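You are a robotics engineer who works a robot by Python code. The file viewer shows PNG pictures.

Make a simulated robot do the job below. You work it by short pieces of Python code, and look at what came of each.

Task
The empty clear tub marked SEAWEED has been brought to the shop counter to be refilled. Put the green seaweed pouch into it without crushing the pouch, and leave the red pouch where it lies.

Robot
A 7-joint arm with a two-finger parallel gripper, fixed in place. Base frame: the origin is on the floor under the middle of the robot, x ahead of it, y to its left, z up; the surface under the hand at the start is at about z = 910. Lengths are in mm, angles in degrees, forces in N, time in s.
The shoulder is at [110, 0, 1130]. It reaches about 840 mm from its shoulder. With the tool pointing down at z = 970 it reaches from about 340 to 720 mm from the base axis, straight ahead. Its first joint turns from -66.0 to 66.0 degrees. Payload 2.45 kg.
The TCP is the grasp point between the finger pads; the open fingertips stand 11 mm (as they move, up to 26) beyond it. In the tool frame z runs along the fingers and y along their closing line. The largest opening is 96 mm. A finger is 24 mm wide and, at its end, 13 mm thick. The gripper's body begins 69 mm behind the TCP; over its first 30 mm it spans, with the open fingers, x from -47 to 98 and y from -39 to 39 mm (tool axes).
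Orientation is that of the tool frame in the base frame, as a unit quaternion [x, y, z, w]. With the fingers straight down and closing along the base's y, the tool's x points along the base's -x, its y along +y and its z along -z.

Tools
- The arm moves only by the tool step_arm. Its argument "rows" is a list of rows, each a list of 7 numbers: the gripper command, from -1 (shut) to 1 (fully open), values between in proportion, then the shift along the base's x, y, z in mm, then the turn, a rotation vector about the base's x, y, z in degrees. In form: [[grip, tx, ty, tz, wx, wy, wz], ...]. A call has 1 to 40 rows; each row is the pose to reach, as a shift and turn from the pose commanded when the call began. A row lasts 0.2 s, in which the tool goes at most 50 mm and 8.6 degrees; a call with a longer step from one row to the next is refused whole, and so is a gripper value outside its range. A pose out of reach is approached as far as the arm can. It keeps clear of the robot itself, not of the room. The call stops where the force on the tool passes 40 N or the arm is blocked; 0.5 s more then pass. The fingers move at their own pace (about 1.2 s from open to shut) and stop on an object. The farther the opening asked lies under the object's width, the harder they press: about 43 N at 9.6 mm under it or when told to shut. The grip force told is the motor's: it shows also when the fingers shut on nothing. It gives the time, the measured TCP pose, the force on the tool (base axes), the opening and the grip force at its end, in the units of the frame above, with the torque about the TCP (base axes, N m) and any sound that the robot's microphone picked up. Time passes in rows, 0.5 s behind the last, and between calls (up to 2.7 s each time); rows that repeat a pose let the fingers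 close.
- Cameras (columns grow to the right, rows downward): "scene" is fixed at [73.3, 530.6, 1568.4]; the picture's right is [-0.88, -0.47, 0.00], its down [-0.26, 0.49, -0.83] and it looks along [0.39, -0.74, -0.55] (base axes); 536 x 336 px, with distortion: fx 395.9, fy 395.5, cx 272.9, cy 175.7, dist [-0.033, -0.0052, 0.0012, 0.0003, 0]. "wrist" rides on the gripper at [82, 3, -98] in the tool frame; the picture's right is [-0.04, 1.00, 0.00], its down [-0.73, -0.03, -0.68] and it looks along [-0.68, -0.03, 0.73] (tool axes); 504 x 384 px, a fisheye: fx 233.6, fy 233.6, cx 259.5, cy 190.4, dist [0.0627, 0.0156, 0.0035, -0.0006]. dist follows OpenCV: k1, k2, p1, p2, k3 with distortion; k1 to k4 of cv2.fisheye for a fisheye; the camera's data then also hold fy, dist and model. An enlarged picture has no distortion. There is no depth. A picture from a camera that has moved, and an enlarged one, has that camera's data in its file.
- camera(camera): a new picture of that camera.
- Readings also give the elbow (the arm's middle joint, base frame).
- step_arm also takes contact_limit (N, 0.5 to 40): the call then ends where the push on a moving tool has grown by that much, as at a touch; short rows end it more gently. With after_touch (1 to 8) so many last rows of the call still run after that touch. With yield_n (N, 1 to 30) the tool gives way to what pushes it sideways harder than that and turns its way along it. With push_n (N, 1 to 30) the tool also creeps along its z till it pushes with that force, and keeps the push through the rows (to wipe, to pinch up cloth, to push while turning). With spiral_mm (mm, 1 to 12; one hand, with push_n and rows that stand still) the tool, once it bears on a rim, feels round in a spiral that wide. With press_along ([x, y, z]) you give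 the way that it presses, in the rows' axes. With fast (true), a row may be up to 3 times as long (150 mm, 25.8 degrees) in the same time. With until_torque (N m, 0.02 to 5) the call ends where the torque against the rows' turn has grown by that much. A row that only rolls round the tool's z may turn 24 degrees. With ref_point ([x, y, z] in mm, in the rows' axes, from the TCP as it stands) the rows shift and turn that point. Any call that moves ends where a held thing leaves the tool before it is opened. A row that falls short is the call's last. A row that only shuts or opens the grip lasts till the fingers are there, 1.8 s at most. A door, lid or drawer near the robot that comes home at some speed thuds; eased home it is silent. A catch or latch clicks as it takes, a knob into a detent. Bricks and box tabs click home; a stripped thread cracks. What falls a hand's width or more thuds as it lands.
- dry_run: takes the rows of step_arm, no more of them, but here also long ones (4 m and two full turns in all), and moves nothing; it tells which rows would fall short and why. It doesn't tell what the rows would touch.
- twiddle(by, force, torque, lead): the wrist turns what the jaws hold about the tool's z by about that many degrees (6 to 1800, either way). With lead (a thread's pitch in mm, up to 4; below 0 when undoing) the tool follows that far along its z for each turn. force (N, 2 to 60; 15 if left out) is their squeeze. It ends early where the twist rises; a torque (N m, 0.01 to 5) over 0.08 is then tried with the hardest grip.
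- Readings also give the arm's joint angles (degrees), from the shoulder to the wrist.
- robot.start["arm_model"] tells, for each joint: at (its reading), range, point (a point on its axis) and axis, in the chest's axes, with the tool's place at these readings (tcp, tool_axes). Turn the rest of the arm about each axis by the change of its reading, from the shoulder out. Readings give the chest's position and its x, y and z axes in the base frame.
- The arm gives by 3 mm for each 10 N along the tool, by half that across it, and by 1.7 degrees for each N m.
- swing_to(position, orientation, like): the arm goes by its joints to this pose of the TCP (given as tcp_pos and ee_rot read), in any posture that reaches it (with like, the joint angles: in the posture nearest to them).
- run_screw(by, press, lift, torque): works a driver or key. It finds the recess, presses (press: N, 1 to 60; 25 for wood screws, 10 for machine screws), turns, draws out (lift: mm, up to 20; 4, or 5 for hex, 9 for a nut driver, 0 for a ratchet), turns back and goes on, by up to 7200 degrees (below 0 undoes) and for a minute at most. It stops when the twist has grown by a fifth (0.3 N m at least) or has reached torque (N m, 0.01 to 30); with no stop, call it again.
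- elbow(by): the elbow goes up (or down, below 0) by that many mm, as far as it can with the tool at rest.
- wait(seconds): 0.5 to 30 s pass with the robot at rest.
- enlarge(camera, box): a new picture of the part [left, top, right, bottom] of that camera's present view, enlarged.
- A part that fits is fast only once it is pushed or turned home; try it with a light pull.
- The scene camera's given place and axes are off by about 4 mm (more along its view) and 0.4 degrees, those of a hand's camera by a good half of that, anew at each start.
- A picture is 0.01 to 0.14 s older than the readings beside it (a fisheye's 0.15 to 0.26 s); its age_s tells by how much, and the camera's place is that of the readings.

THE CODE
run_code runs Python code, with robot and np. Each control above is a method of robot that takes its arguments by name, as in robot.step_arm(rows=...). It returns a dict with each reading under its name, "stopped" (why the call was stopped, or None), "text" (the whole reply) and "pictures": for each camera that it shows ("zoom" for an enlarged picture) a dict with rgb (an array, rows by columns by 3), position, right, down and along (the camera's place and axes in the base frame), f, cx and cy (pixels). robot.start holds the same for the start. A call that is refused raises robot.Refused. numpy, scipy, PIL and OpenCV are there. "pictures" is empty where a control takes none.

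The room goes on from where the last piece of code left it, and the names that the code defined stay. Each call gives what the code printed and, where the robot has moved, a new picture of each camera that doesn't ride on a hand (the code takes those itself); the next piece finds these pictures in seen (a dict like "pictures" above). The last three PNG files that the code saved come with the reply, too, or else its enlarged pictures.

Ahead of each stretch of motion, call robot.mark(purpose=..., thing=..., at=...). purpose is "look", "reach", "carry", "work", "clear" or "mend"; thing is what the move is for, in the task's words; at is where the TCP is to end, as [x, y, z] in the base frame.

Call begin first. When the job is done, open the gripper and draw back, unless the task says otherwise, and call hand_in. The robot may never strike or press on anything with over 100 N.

Request:
begin()

```text
The code runs in /workdir/runs/start0.
time_s: 0.0
tcp_pos: [346.9, 239.8, 1319.5]
ee_rot: [0.0, 1.0, 0.0, 0.0]
ft_force: [-0.2, -0.5, 0.0]
moment: [0.02, 0.01, 0.01]
grip_width: 96.1
finger_force: 0.1
joint angles: [-45.4, 3.9, 0.1, 74.6, 0.0, 101.5, 45.6]
elbow: [145.5, 36.9, 1450.3]
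chest position: [109.8, 0.6, 1129.6]
chest axes: [[1.0, -0.0004, 0.0], [0.0004, 1.0, 0.0], [0.0, 0.0, 1.0]]
at 0 s; pictures: scene
```

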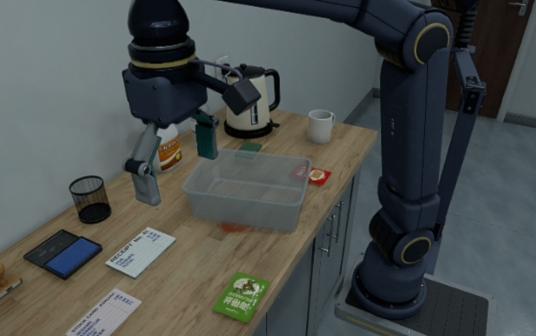

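```python
from PIL import Image
print(robot.start.keys())
print(robot.start['arm_model'])
s=robot.camera(camera='scene'); w=robot.camera(camera='wrist')
S=s['pictures']['scene']; W0=w['pictures']['wrist']
for p in (S,W0): print({k:v for k,v in p.items() if k!='rgb'})
Image.fromarray(S['rgb']).resize((1608,1008),Image.LANCZOS).save('s.png')
Image.fromarray(W0['rgb']).resize((1512,1152),Image.LANCZOS).save('w.png')
```

```text
dict_keys(['stopped', 'text', 'time_s', 'tcp_pos', 'ee_rot', 'ft_force', 'moment', 'grip_width', 'finger_force', 'joint angles', 'elbow', 'chest position', 'chest axes', 'pictures', 'arm_model'])
{'at': [-45.42, 3.93, 0.12, 74.6, -0.01, 101.47, 45.57], 'range': [[-64.0, 64.0], [-84.0, 118.0], [-147.0, 147.0], [2.0, 147.0], [-164.0, 164.0], [-115.0, 115.0], [-172.0, 172.0]], 'point': [[0.0, 0.0, -116.0], [0.0, 0.0, 0.0], [4.7, 4.7, 96.5], [34.9, 35.5, 319.7], [96.4, 98.2, 365.9], [235.3, 239.8, 406.1], [235.3, 239.8, 341.1]], 'axis': [[0.0, 0.0, -1.0], [-0.7123, 0.7019, 0.0], [0.0481, 0.0488, 0.9976], [-0.7138, 0.7003, 0.0001], [0.6864, 0.6995, 0.1987], [-0.7138, 0.7004, -0.0001], [0.0, -0.0001, -1.0]], 'slides': [False, False, False, False, False, False, False], 'tcp': [235.3, 239.8, 189.5], 'tool_axes': [[-1.0, 0.0004, 0.0], [0.0004, 1.0, -0.0001], [0.0, -0.0001, -1.0]]}
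{'position': array([  73.3,  530.6, 1568.4]), 'right': array([-0.8833, -0.4689,  0.    ]), 'down': array([-0.2591,  0.488 , -0.8335]), 'along': array([ 0.3908, -0.7362, -0.5525]), 'f': 395.9, 'cx': 272.9, 'cy': 175.7, 'fy': 395.5, 'dist': array([-0.033 , -0.0052,  0.0012,  0.0003,  0.    ]), 'model': 'radial', 'age_s': 0.106}
{'position': array([ 264.2,  242.8, 1417.3]), 'right': array([ 4.010e-02,  9.992e-01, -9.000e-04]), 'down': array([ 0.7341, -0.0288,  0.6785]), 'along': array([ 0.6779, -0.0278, -0.7347]), 'f': 233.6, 'cx': 259.5, 'cy': 190.4, 'fy': 233.6, 'dist': array([ 0.0627,  0.0156,  0.0035, -0.0006]), 'model': 'fisheye', 'age_s': 0.203}
at 0 s; pictures: s.png, w.png
```

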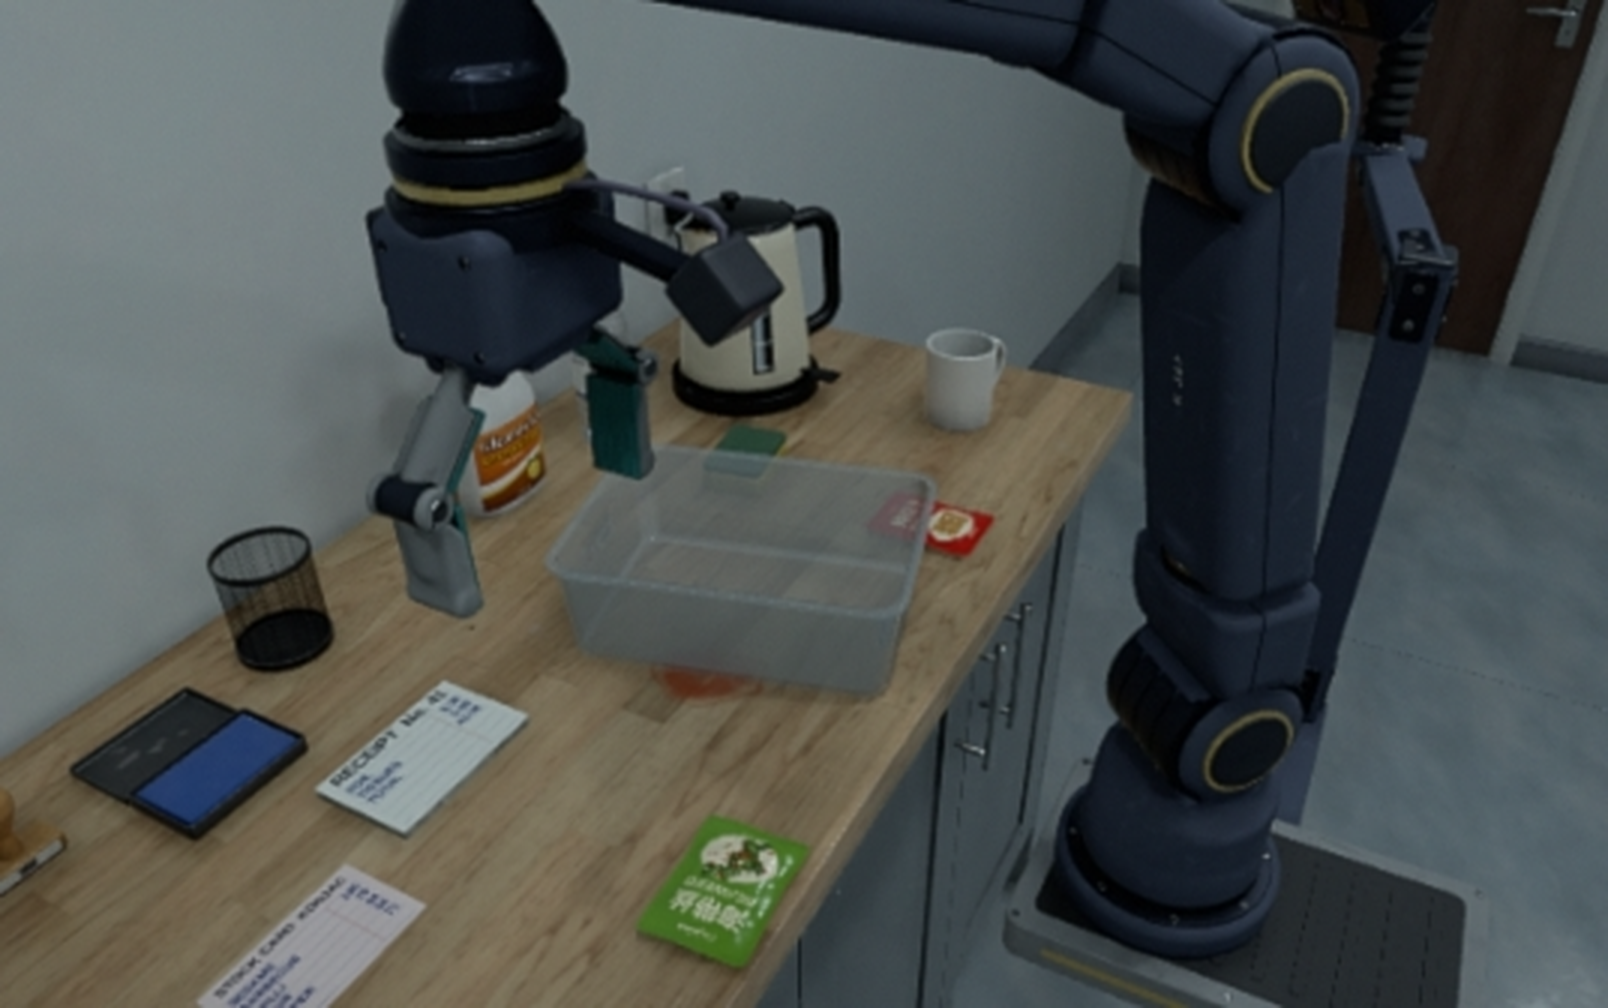

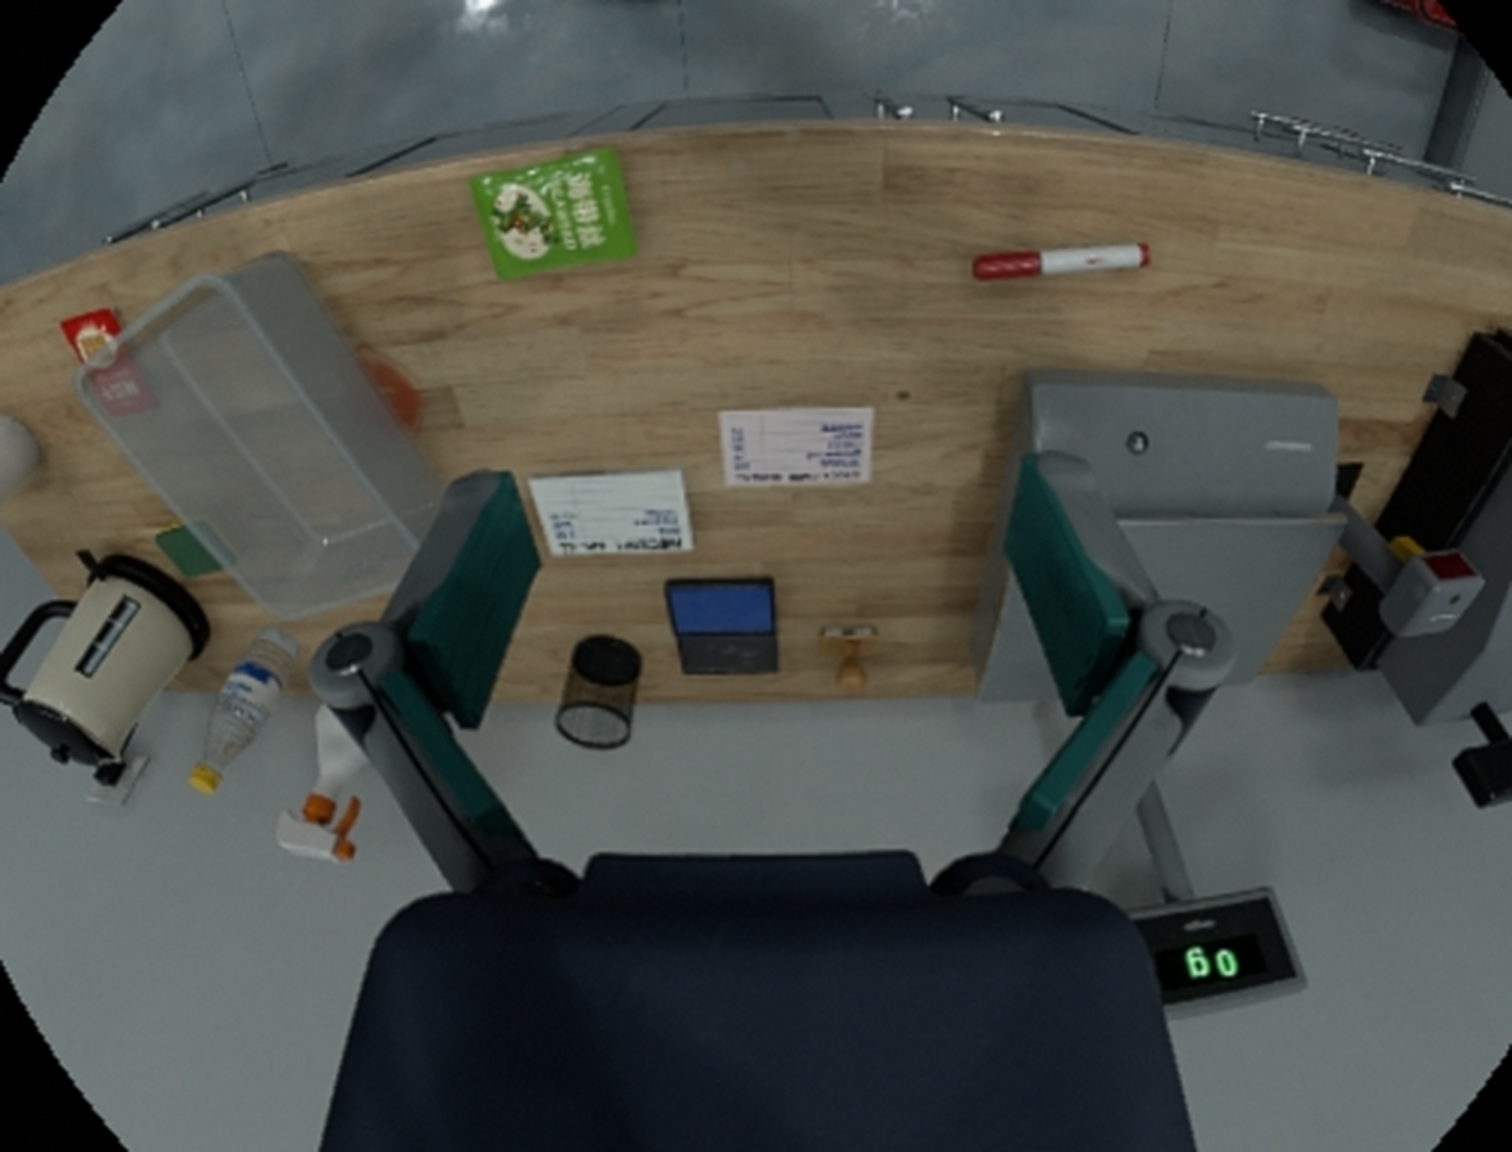

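```python
import cv2
def zoom(cam,box,name):
    r=robot.enlarge(camera=cam,box=box); p=r['pictures']['zoom']
    Image.fromarray(p['rgb']).save(name); print(name,p['rgb'].shape,{k:v for k,v in p.items() if k!='rgb'})
    return p
Z1=zoom('scene',[200,260,284,332],'z1.png')
Z2=zoom('wrist',[145,35,225,105],'z2.png')
Z3=zoom('scene',[170,135,340,245],'z3.png')
```

```text
z1.png (332, 536, 3) {'position': array([  73.3,  530.6, 1568.4]), 'right': array([-0.8833, -0.4689,  0.    ]), 'down': array([-0.2591,  0.488 , -0.8335]), 'along': array([ 0.3908, -0.7362, -0.5525]), 'f': 1802.8, 'cx': 409.6, 'cy': -384.4, 'age_s': 0.106}
z2.png (504, 504, 3) {'position': array([ 264.2,  242.8, 1417.3]), 'right': array([ 4.010e-02,  9.992e-01, -9.000e-04]), 'down': array([ 0.7341, -0.0288,  0.6785]), 'along': array([ 0.6779, -0.0278, -0.7347]), 'f': 1134.2, 'cx': 678.6, 'cy': 928.9, 'age_s': 0.203}
z3.png (332, 536, 3) {'position': array([  73.3,  530.6, 1568.4]), 'right': array([-0.8833, -0.4689,  0.    ]), 'down': array([-0.2591,  0.488 , -0.8335]), 'along': array([ 0.3908, -0.7362, -0.5525]), 'f': 1189.5, 'cx': 322.0, 'cy': 122.7, 'age_s': 0.106}
at 0 s; pictures: z1.png, z2.png, z3.png
```

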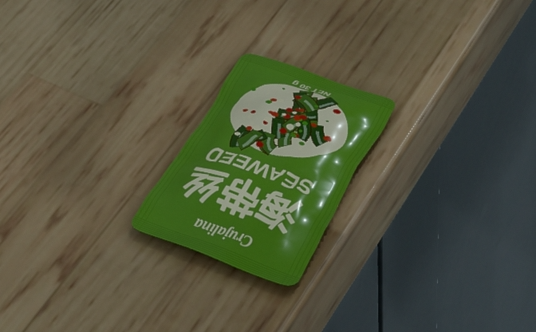

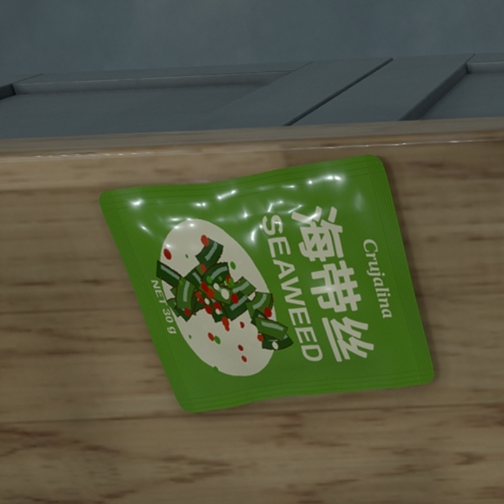

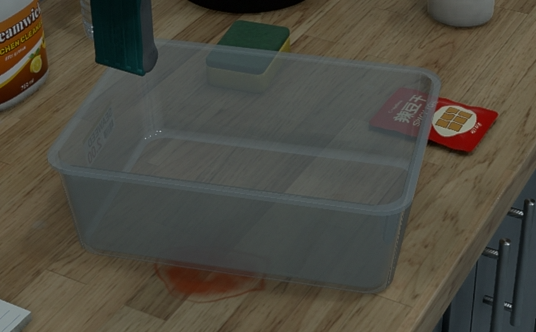

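```python
from scipy.spatial.transform import Rotation as Rot
np.set_printoptions(precision=1,suppress=True)
def ray(p,u,v):
    K=np.array([[p['f'],0,p['cx']],[0,p.get('fy',p['f']),p['cy']],[0,0,1.]])
    pt=np.array([[[u,v]]],float)
    if p.get('model')=='fisheye': x,y=cv2.fisheye.undistortPoints(pt,K,np.array(p['dist'],float))[0,0]
    elif 'dist' in p: x,y=cv2.undistortPoints(pt,K,np.array(p['dist'],float))[0,0]
    else: x,y=(u-p['cx'])/p['f'],(v-p['cy'])/p['f']
    d=x*p['right']+y*p['down']+p['along']
    return np.array(p['position'],float),d/np.linalg.norm(d)
def onz(p,u,v,z):
    o,d=ray(p,u,v); return o+d*(z-o[2])/d[2]
def tri(*obs):
    A=np.zeros((3,3));b=np.zeros(3);rs=[ray(*o) for o in obs]
    for o,d in rs:
        M=np.eye(3)-np.outer(d,d);A+=M;b+=M@o
    X=np.linalg.solve(A,b)
    return X,[round(np.linalg.norm(np.cross(X-o,d)),1) for o,d in rs]
def proj(p,X):
    v=np.array(X,float)-p['position']; c=np.array([v@p['right'],v@p['down'],v@p['along']])
    K=np.array([[p['f'],0,p['cx']],[0,p.get('fy',p['f']),p['cy']],[0,0,1.]])
    if p.get('model')=='fisheye': return cv2.fisheye.projectPoints(c.reshape(1,1,3),np.zeros(3),np.zeros(3),K,np.array(p['dist'],float))[0].ravel()
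    return cv2.projectPoints(c.reshape(1,1,3),np.zeros(3),np.zeros(3),K,np.array(p.get('dist',np.zeros(5)),float))[0].ravel()
prs=[((243,52),(184,414)),((398,101),(98,192)),((295,288),(381,153)),((130,226),(436,382))]
for a,b in prs:
    print(tri((Z1,*a),(Z2,*b)),onz(Z1,*a,912),onz(Z2,*b,912))
for n in ('z1','z2','z3'):
    im=Image.open(n+'.png'); im.resize((im.width*3,im.height*3),Image.LANCZOS).save(n+'b.png')
```

```text
(array([427.4,  26. , 909.6]), [np.float64(4.6), np.float64(4.6)]) [429.8  30.4 912. ] [422.8  24.4 912. ]
(array([343.6,  24.8, 919.1]), [np.float64(3.9), np.float64(3.9)]) [349.3  22.2 912. ] [341.8  18.9 912. ]
(array([336.2, 131.2, 913.9]), [np.float64(3.3), np.float64(3.3)]) [339.6 131.9 912. ] [333.8 128.9 912. ]
(array([418.3, 135.2, 908.4]), [np.float64(3.3), np.float64(3.3)]) [419.4 138.8 912. ] [414.3 134.5 912. ]
at 0 s; pictures: z1b.png, z2b.png, z3b.png
```

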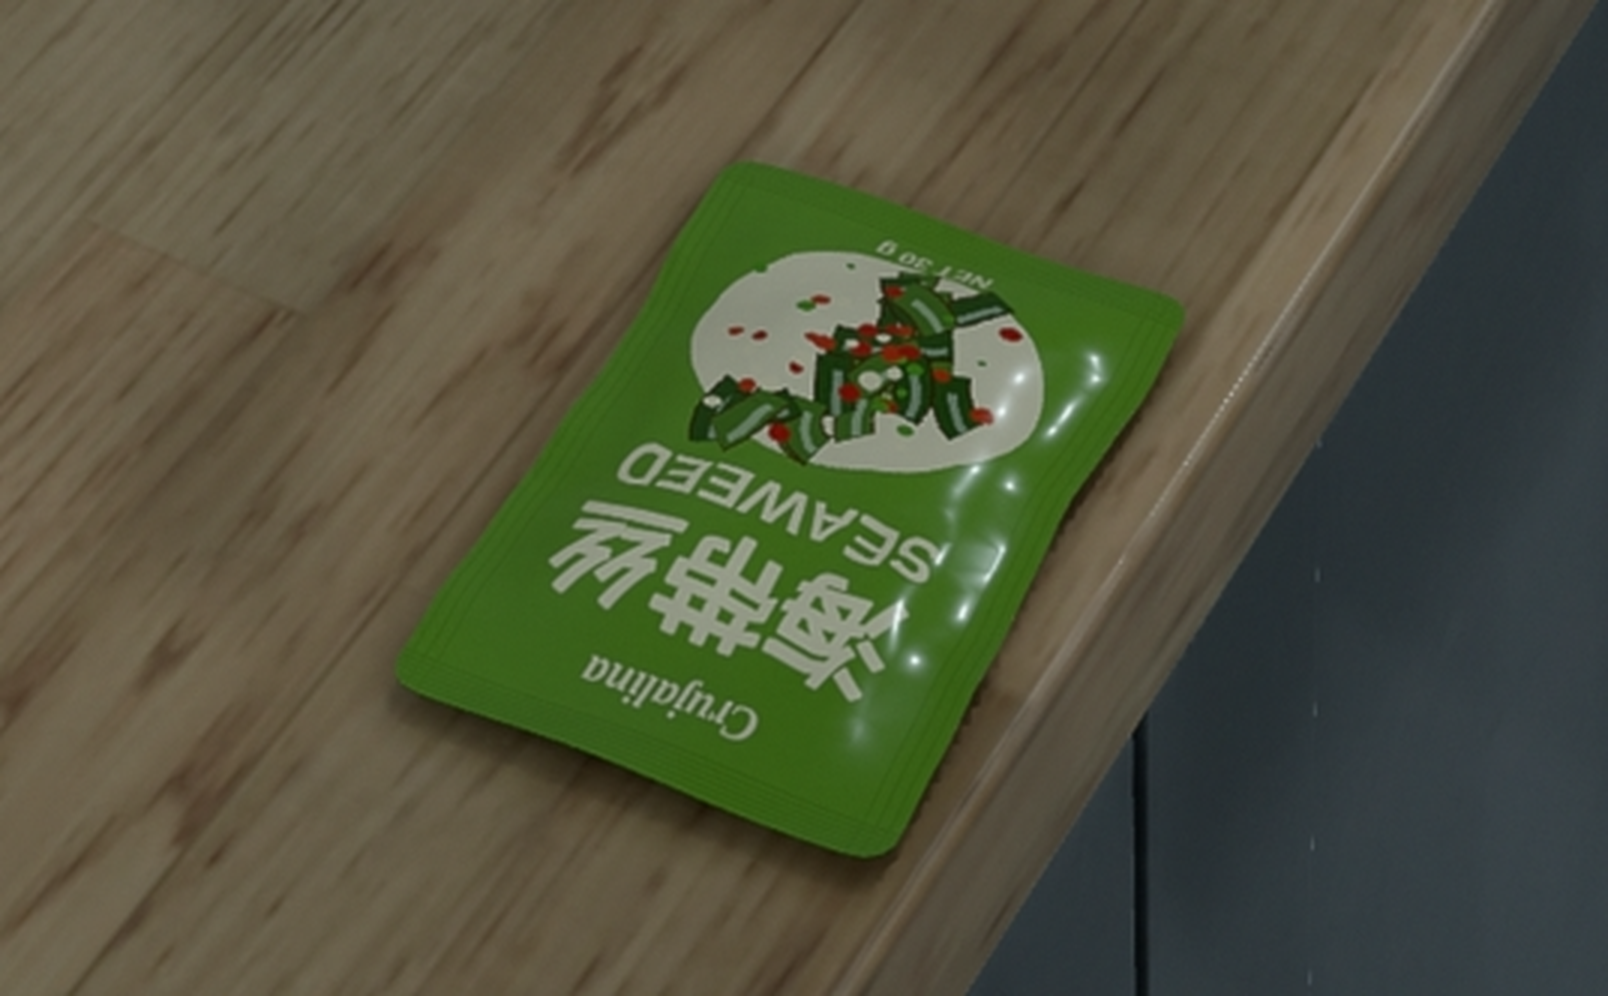

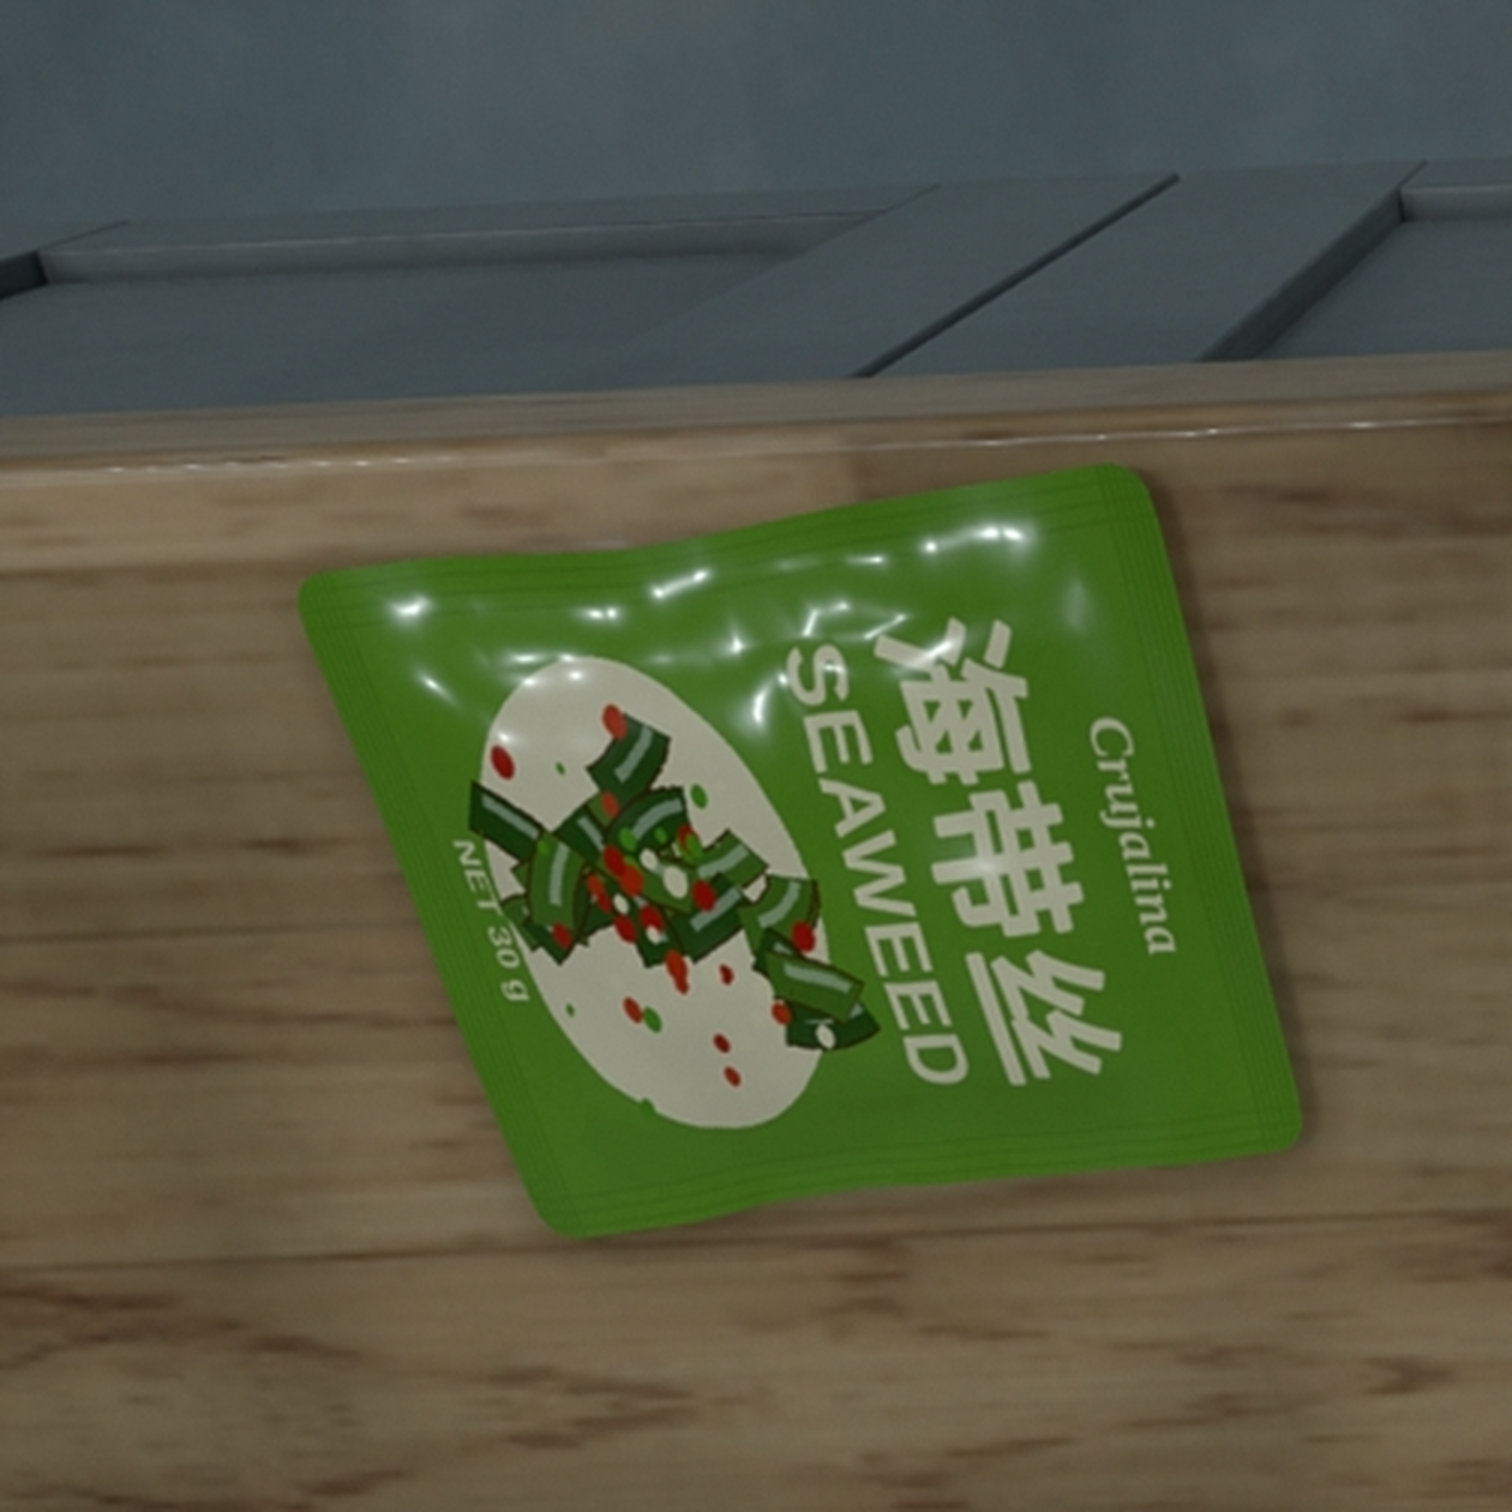

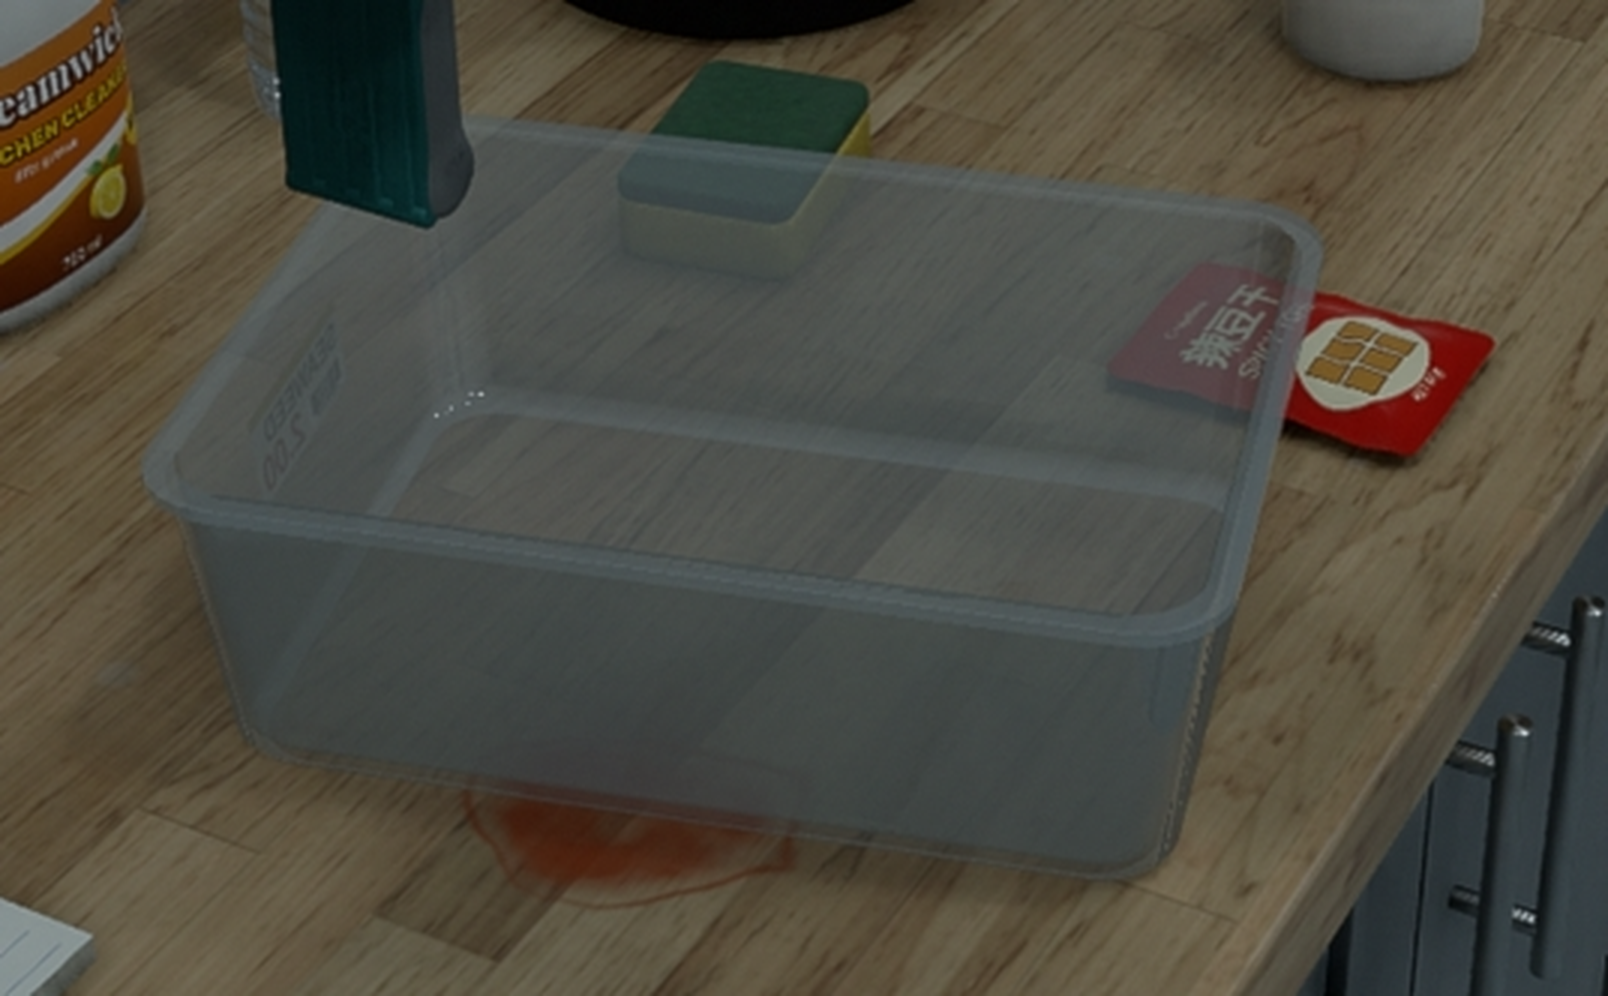

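```python
f3=lambda u,v:((u+.5)/3-.5,(v+.5)/3-.5)
prs={'red1':((1010,334),(502,762)),'red2':((982,416),(613,720)),'g':((905,431),(699,796)),'w':((870,380),(675,882)),'r3':((796,368),(726,974)),'r4':((736,330),(732,1076)),'r5':((759,335),(722,1043)),'r6':((779,433),(804,937)),'w2':((711,401),(825,1035)),'r7':((821,299),(632,1009)),'g2':((851,265),(570,1010)),'C':((742,725),(1108,735)),'a':((592,668),(1160,942)),'S':((920,560),(818,675)),'D':((645,466),(935,1062))}
for k,(a,b) in prs.items(): print(k,tri((Z1,*f3(*a)),(Z2,*f3(*b))))
Z4=zoom('wrist',[15,75,165,215],'z4.png')
Z5=zoom('wrist',[165,125,300,230],'z5.png')
Z6=zoom('scene',[15,215,185,335],'z6.png')
for n in ('z4','z5','z6'):
    im=Image.open(n+'.png'); im.resize((im.width*3,im.height*3),Image.LANCZOS).save(n+'b.png')
```

```text
red1 (array([364.9,  44.1, 920.2]), [np.float64(4.4), np.float64(4.4)])
red2 (array([360.9,  59.6, 919.7]), [np.float64(4.3), np.float64(4.3)])
g (array([369.7,  67.7, 919.7]), [np.float64(4.2), np.float64(4.2)])
w (array([379.7,  61.3, 918.9]), [np.float64(4.2), np.float64(4.2)])
r3 (array([391.1,  64.4, 918.5]), [np.float64(4.2), np.float64(4.2)])
r4 (array([404.6,  60.2, 915.4]), [np.float64(4.3), np.float64(4.3)])
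r5 (array([399.8,  61. , 917.7]), [np.float64(4.3), np.float64(4.3)])
r6 (array([387.2,  75.7, 917.7]), [np.float64(4.1), np.float64(4.1)])
w2 (array([399.5,  75. , 917.2]), [np.float64(4.3), np.float64(4.3)])
r7 (array([395.1,  50.3, 917.7]), [np.float64(4.4), np.float64(4.4)])
g2 (array([395.1,  41.5, 916.8]), [np.float64(4.4), np.float64(4.4)])
C (array([366.2, 120.2, 913.2]), [np.float64(3.9), np.float64(3.9)])
a (array([391.2, 121.3, 911.8]), [np.float64(4.1), np.float64(4.1)])
S (array([357. ,  85.8, 917.3]), [np.float64(3.7), np.float64(3.7)])
D (array([404.5,  87.2, 912.2]), [np.float64(3.9), np.float64(3.9)])
z4.png (504, 504, 3) {'position': array([ 264.2,  242.8, 1417.3]), 'right': array([ 0.,  1., -0.]), 'down': array([ 0.7, -0. ,  0.7]), 'along': array([ 0.7, -0. , -0.7]), 'f': 426.4, 'cx': 684.9, 'cy': 381.8, 'age_s': 0.203}
z5.png (504, 504, 3) {'position': array([ 264.2,  242.8, 1417.3]), 'right': array([ 0.,  1., -0.]), 'down': array([ 0.7, -0. ,  0.7]), 'along': array([ 0.7, -0. , -0.7]), 'f': 825.1, 'cx': 356.7, 'cy': 301.5, 'age_s': 0.203}
z6.png (332, 536, 3) {'position': array([  73.3,  530.6, 1568.4]), 'right': array([-0.9, -0.5,  0. ]), 'down': array([-0.3,  0.5, -0.8]), 'along': array([ 0.4, -0.7, -0.6]), 'f': 1065.6, 'cx': 741.3, 'cy': -106.2, 'age_s': 0.106}
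at 0 s; pictures: z4b.png, z5b.png, z6b.png
```

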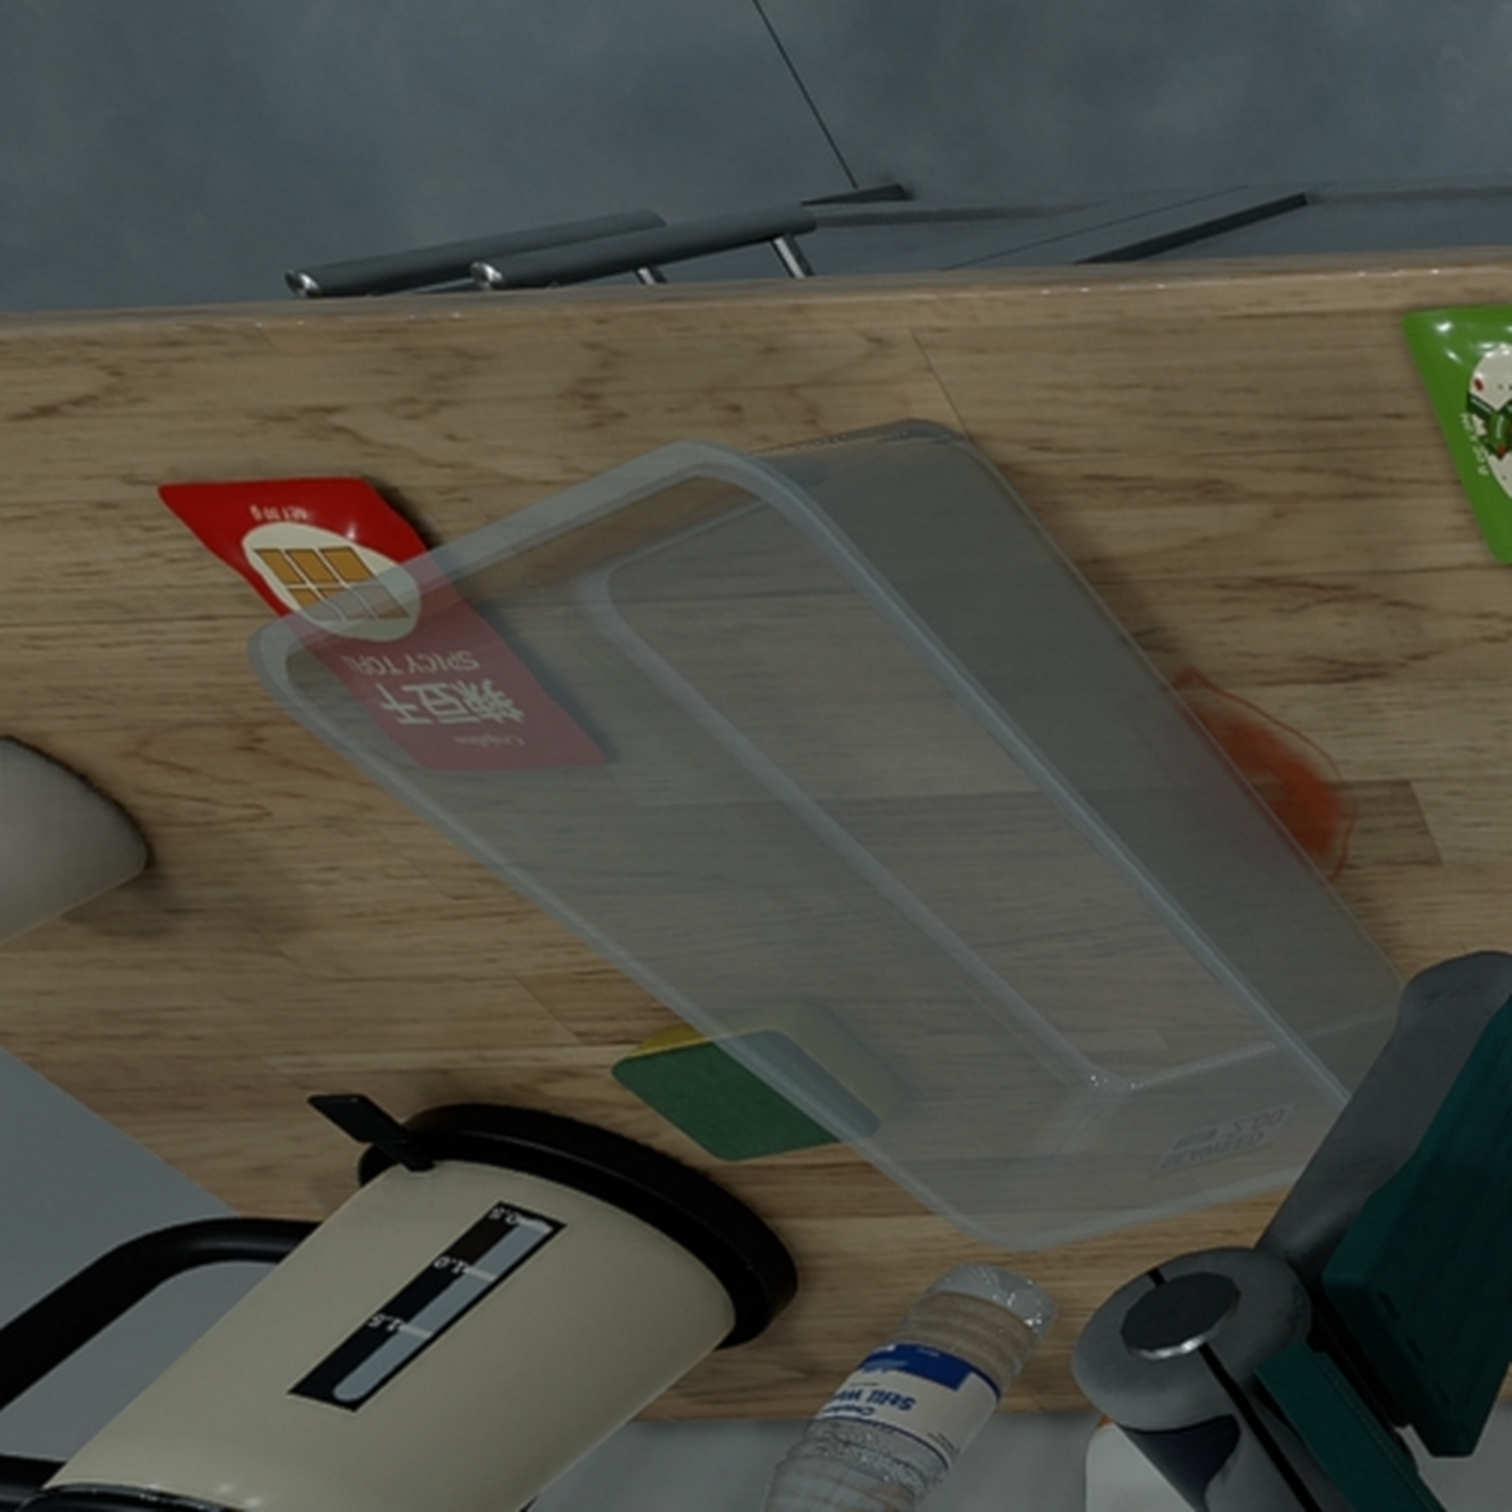

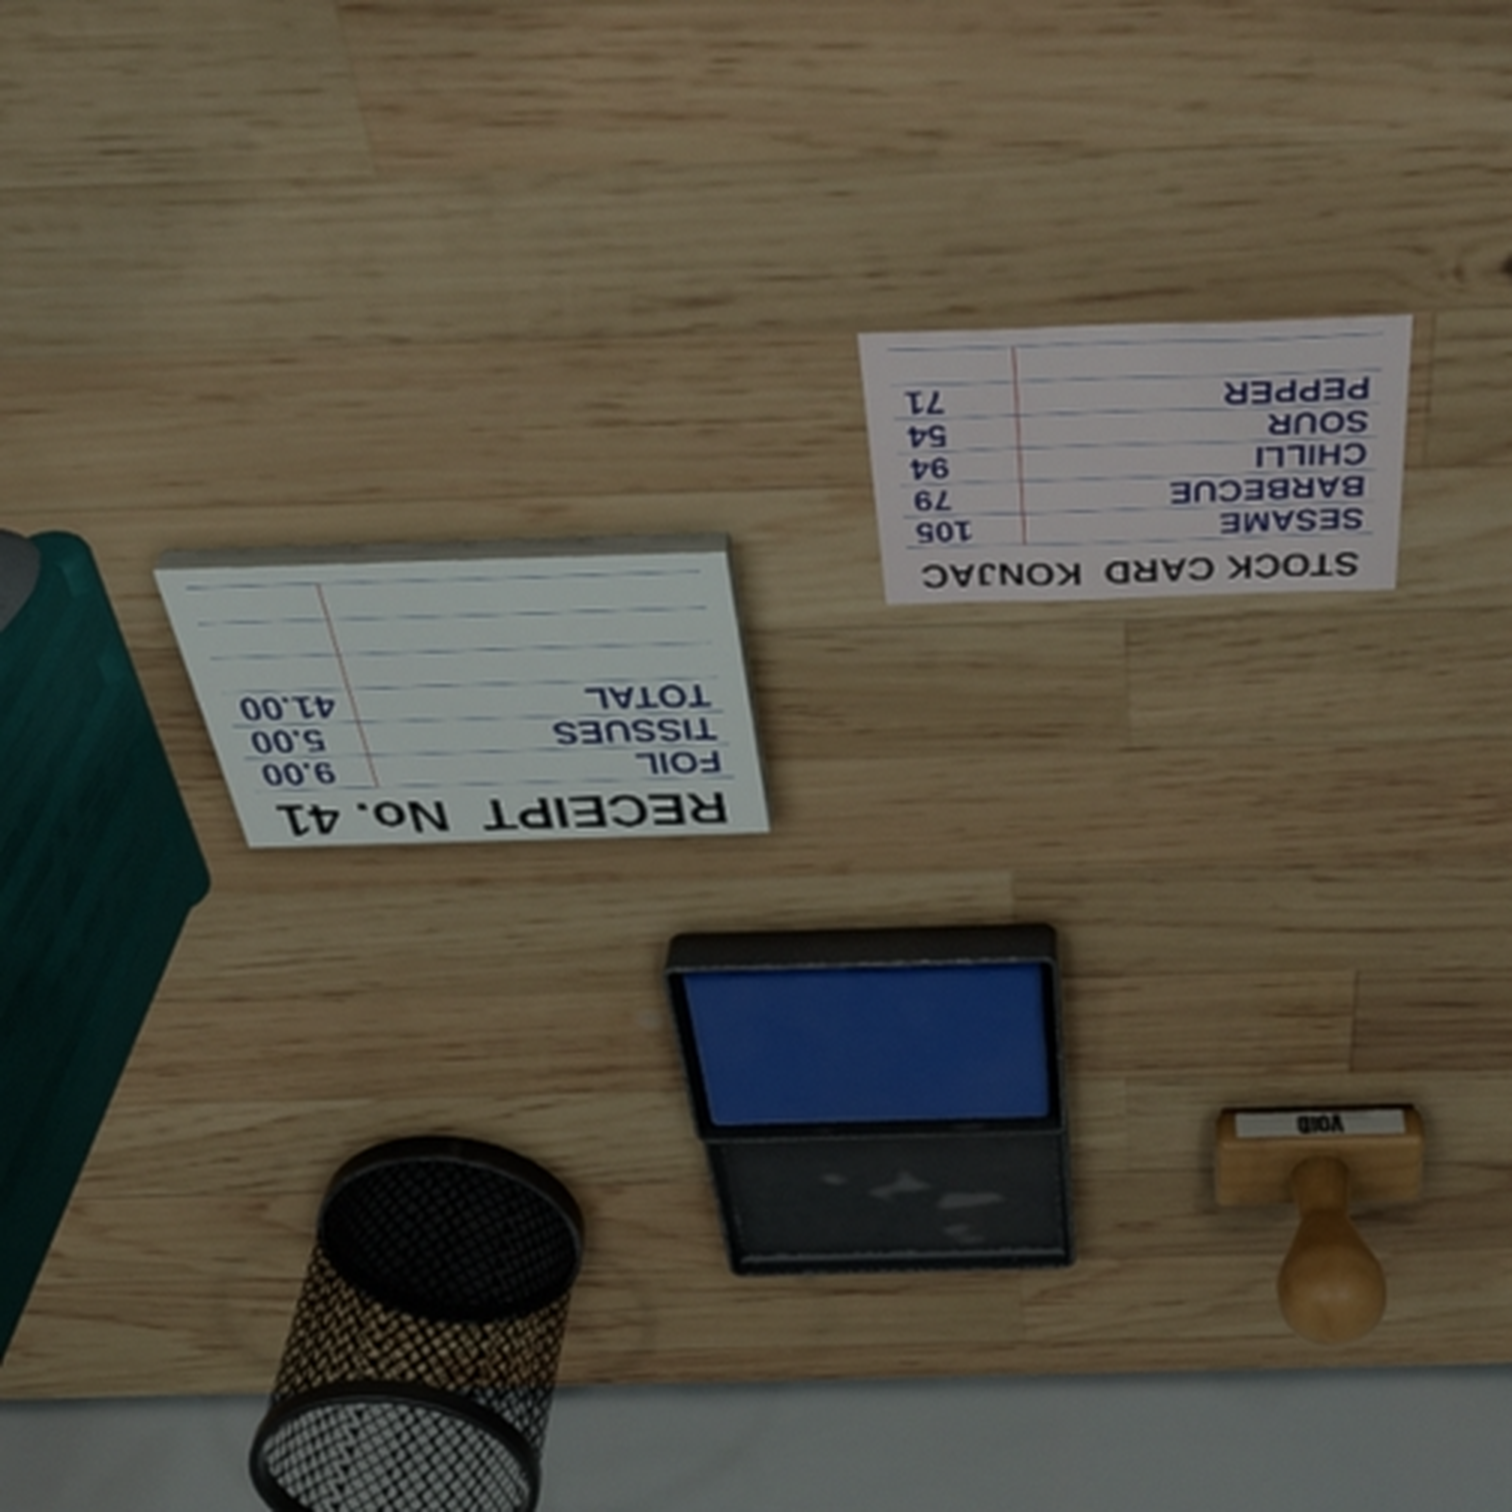

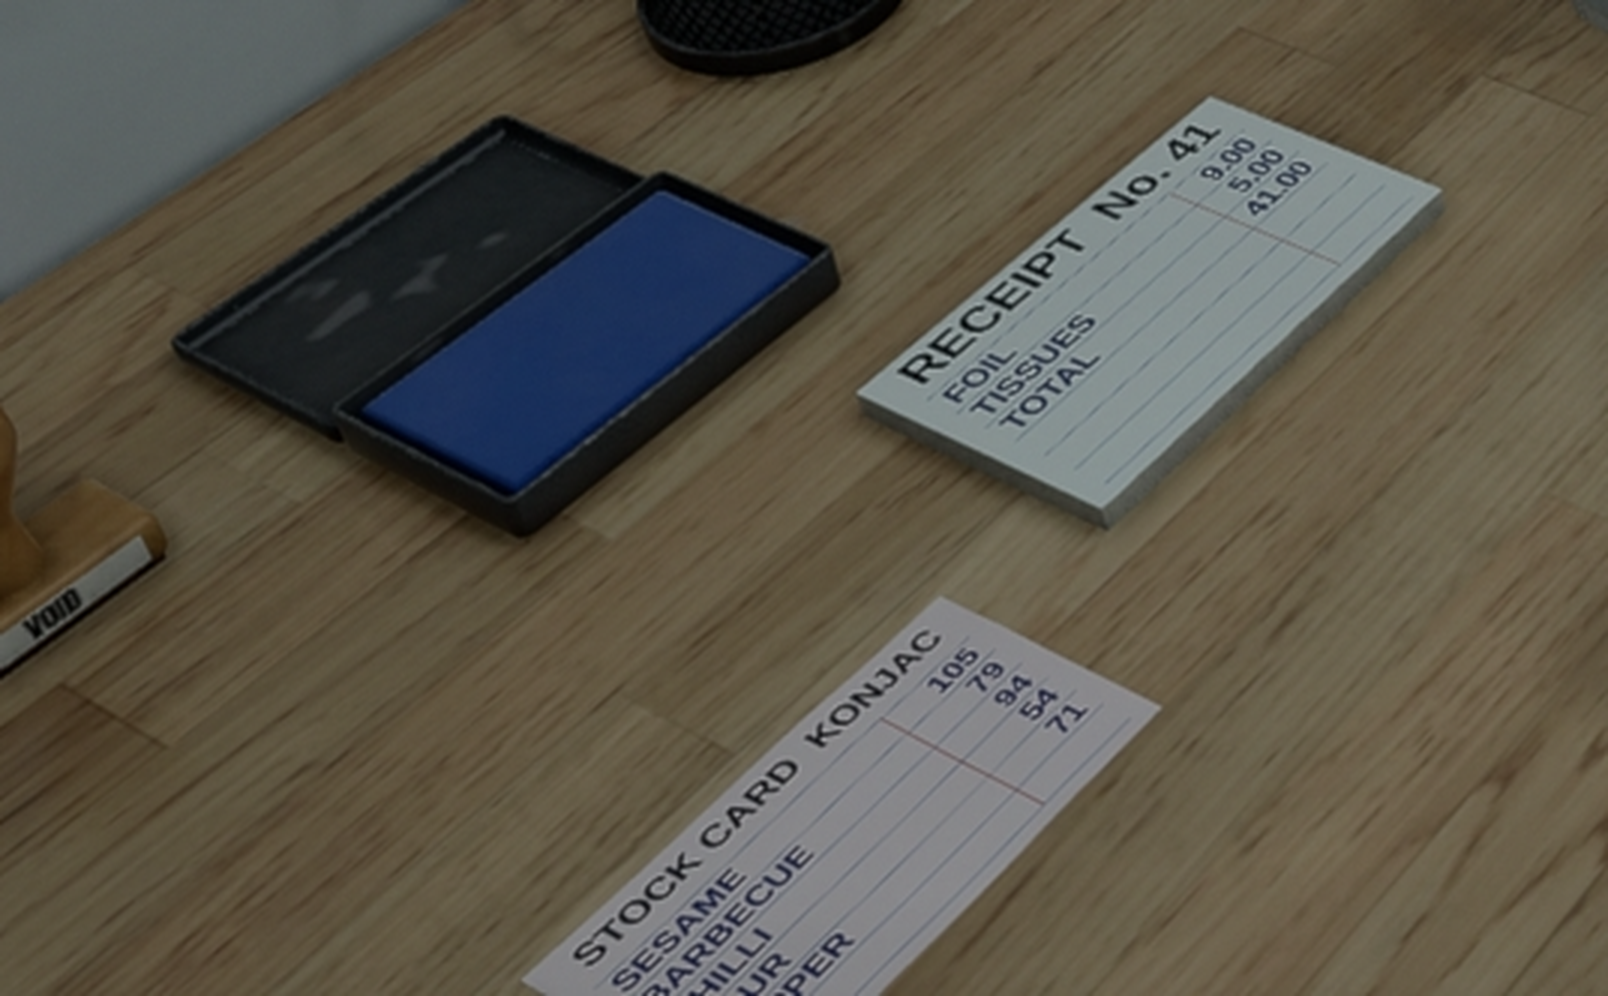

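```python
np.set_printoptions(precision=2,suppress=True)
print('card')
for a,b in [((940,596),(887,604)),((1162,707),(857,333)),((521,981),(1394,588)),((1211,96),(249,848)),((1442,190),(154,570)),((1104,509),(726,549)),((858,394),(769,831))]:
    print(tri((Z6,*f3(*a)),(Z5,*f3(*b))))
print('tub')
for a,b in [((1200,632),(712,445)),((1305,215),(250,650)),((455,400),(1108,1085)),((1150,870),(950,432)),((1494,338),(160,487)),((1412,457),(366,478))]:
    print(tri((Z3,*f3(*a)),(Z4,*f3(*b))))
for z in (995,1005):
    print(z,[onz(Z3,*f3(*a),z) for a in [(150,495),(1200,635),(1305,215),(420,115)]])
print([onz(Z3,*f3(*a),910) for a in [(255,750),(1150,872),(1235,505),(455,400)]])
print('edge',[onz(Z2,*f3(*a),910) for a in [(100,465),(1400,420)]],[onz(Z1,*f3(*a),910) for a in [(1240,385),(970,790)]])
def Rdown(yaw): return Rot.from_euler('z',yaw,degrees=True)*Rot.from_quat([0,1,0,0])
p0=np.array(robot.start['tcp_pos'])
for yaw in (-85,95):
    d=np.array([379,78,928])-p0; e=np.array([490,-190,935])-p0
    r=robot.dry_run(rows=[[1,d[0],d[1],d[2]+100,0,0,yaw],[1,*d,0,0,yaw],[1,d[0],d[1],d[2]+150,0,0,yaw],[1,e[0],e[1],e[2]+150,0,0,yaw],[1,*e,0,0,yaw]])
    print(yaw,r['text'])
```

```text
card
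(array([646.71, 179.68, 888.71]), [np.float64(3.2), np.float64(3.2)])
(array([565.15, 180.56, 892.47]), [np.float64(3.6), np.float64(3.6)])
(array([644.46, 311.63, 891.32]), [np.float64(2.8), np.float64(2.8)])
(array([729.98, -12.89, 883.09]), [np.float64(3.7), np.float64(3.7)])
(array([627.23,  -6.87, 892.02]), [np.float64(4.4), np.float64(4.4)])
(array([621.29, 142.02, 898.78]), [np.float64(3.6), np.float64(3.6)])
(array([721.28, 139.35, 891.5 ]), [np.float64(2.9), np.float64(2.9)])
tub
(array([ 349.86, -126.06, 1024.48]), [np.float64(7.0), np.float64(7.0)])
(array([ 381.72, -250.22, 1069.1 ]), [np.float64(3.3), np.float64(3.3)])
(array([ 707.78, -300.06,  871.4 ]), [np.float64(7.6), np.float64(7.6)])
(array([ 371.11, -144.97,  919.01]), [np.float64(4.4), np.float64(4.4)])
(array([ 365.01, -374.92,  963.94]), [np.float64(4.5), np.float64(4.5)])
(array([ 368.53, -320.17,  951.44]), [np.float64(5.1), np.float64(5.1)])
995 [array([648.65, -72.09, 995.  ]), array([ 366.08, -150.88,  995.  ]), array([ 426.69, -359.39,  995.  ]), array([ 706.58, -282.23,  995.  ])]
1005 [array([ 638.62,  -61.58, 1005.  ]), array([ 360.97, -139.  , 1005.  ]), array([ 420.53, -343.87, 1005.  ]), array([ 695.53, -268.06, 1005.  ])]
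[array([626.92, -75.54, 910.  ]), array([ 376.96, -148.94,  910.  ]), array([ 427.83, -317.79,  910.  ]), array([ 679.44, -251.29,  910.  ])]
edge [array([329.43,  -1.62, 910.  ]), array([331.29, 160.92, 910.  ])] [array([336.44,  31.52, 910.  ]), array([336.24, 114.43, 910.  ])]
-85 every row is in reach
95 every row is in reach
at 0 s; pictures: scene
```

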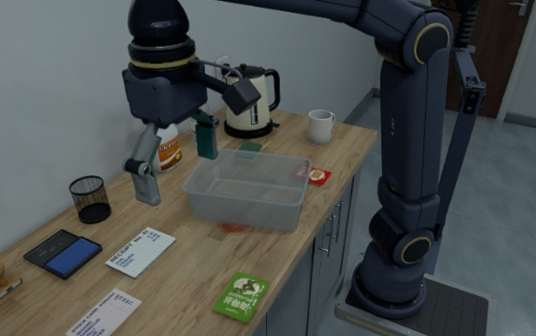

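```python
cmd_p=np.array(robot.start['tcp_pos'],float); cmd_yaw=0.0
def g(w): return float(np.clip(w/48.0-1,-1,1))
def ease(n,a=0.25):
    t=np.arange(1,n+1)/n; v=1/(1-a)
    return np.where(t<a,v*t*t/(2*a),np.where(t>1-a,1-v*(1-t)**2/(2*a),v*(t-a/2)))
def go(p,yaw,w,n,w0=None,**kw):
    global cmd_p,cmd_yaw
    d=np.array(p,float)-cmd_p; dy=yaw-cmd_yaw
    rows=[[g(w if w0 is None else w0+(w-w0)*s),*map(float,d*s),0,0,float(dy*s)] for s in ease(n)]
    r=robot.step_arm(rows=rows,**kw)
    cmd_p=np.array(p,float) if not r['stopped'] else np.array(r['tcp_pos'],float); cmd_yaw=yaw
    print(r['text']); return r
robot.mark(purpose='reach',thing='green seaweed pouch',at=[380,79,929])
r1=go([380,79,990],94,96,16)
W1=robot.camera(camera='wrist')['pictures']['wrist']
Image.fromarray(W1['rgb']).resize((1512,1152),Image.LANCZOS).save('w.png')
print({k:v for k,v in W1.items() if k!='rgb'})
```

```text
time_s: 3.6
tcp_pos: [379.1, 79.5, 988.5]
ee_rot: [0.732, -0.681, -0.001, -0.001]
ft_force: [-0.8, 0.1, -0.5]
moment: [0.02, 0.0, 0.02]
grip_width: 96.1
finger_force: 0.1
joint angles: [-25.6, 12.4, -10.1, 134.8, 4.3, 33.0, -82.2]
elbow: [197.1, 38.5, 1440.5]
joints allow a turn about the tool's z of: [270.0, -100.0]
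chest position: [109.8, 0.6, 1129.6]
chest axes: [[1.0, 0.0, 0.0], [0.0, 1.0, 0.0], [0.0, 0.0, 1.0]]
{'position': array([ 383.4,   -4.6, 1084.1]), 'right': array([-1.  , -0.03,  0.  ]), 'down': array([-0.03,  0.73,  0.68]), 'along': array([-0.02,  0.68, -0.73]), 'f': 233.6, 'cx': 259.5, 'cy': 190.4, 'fy': 233.6, 'dist': array([ 0.06,  0.02,  0.  , -0.  ]), 'model': 'fisheye', 'age_s': 0.201}
at 4 s; pictures: scene, w.png
```

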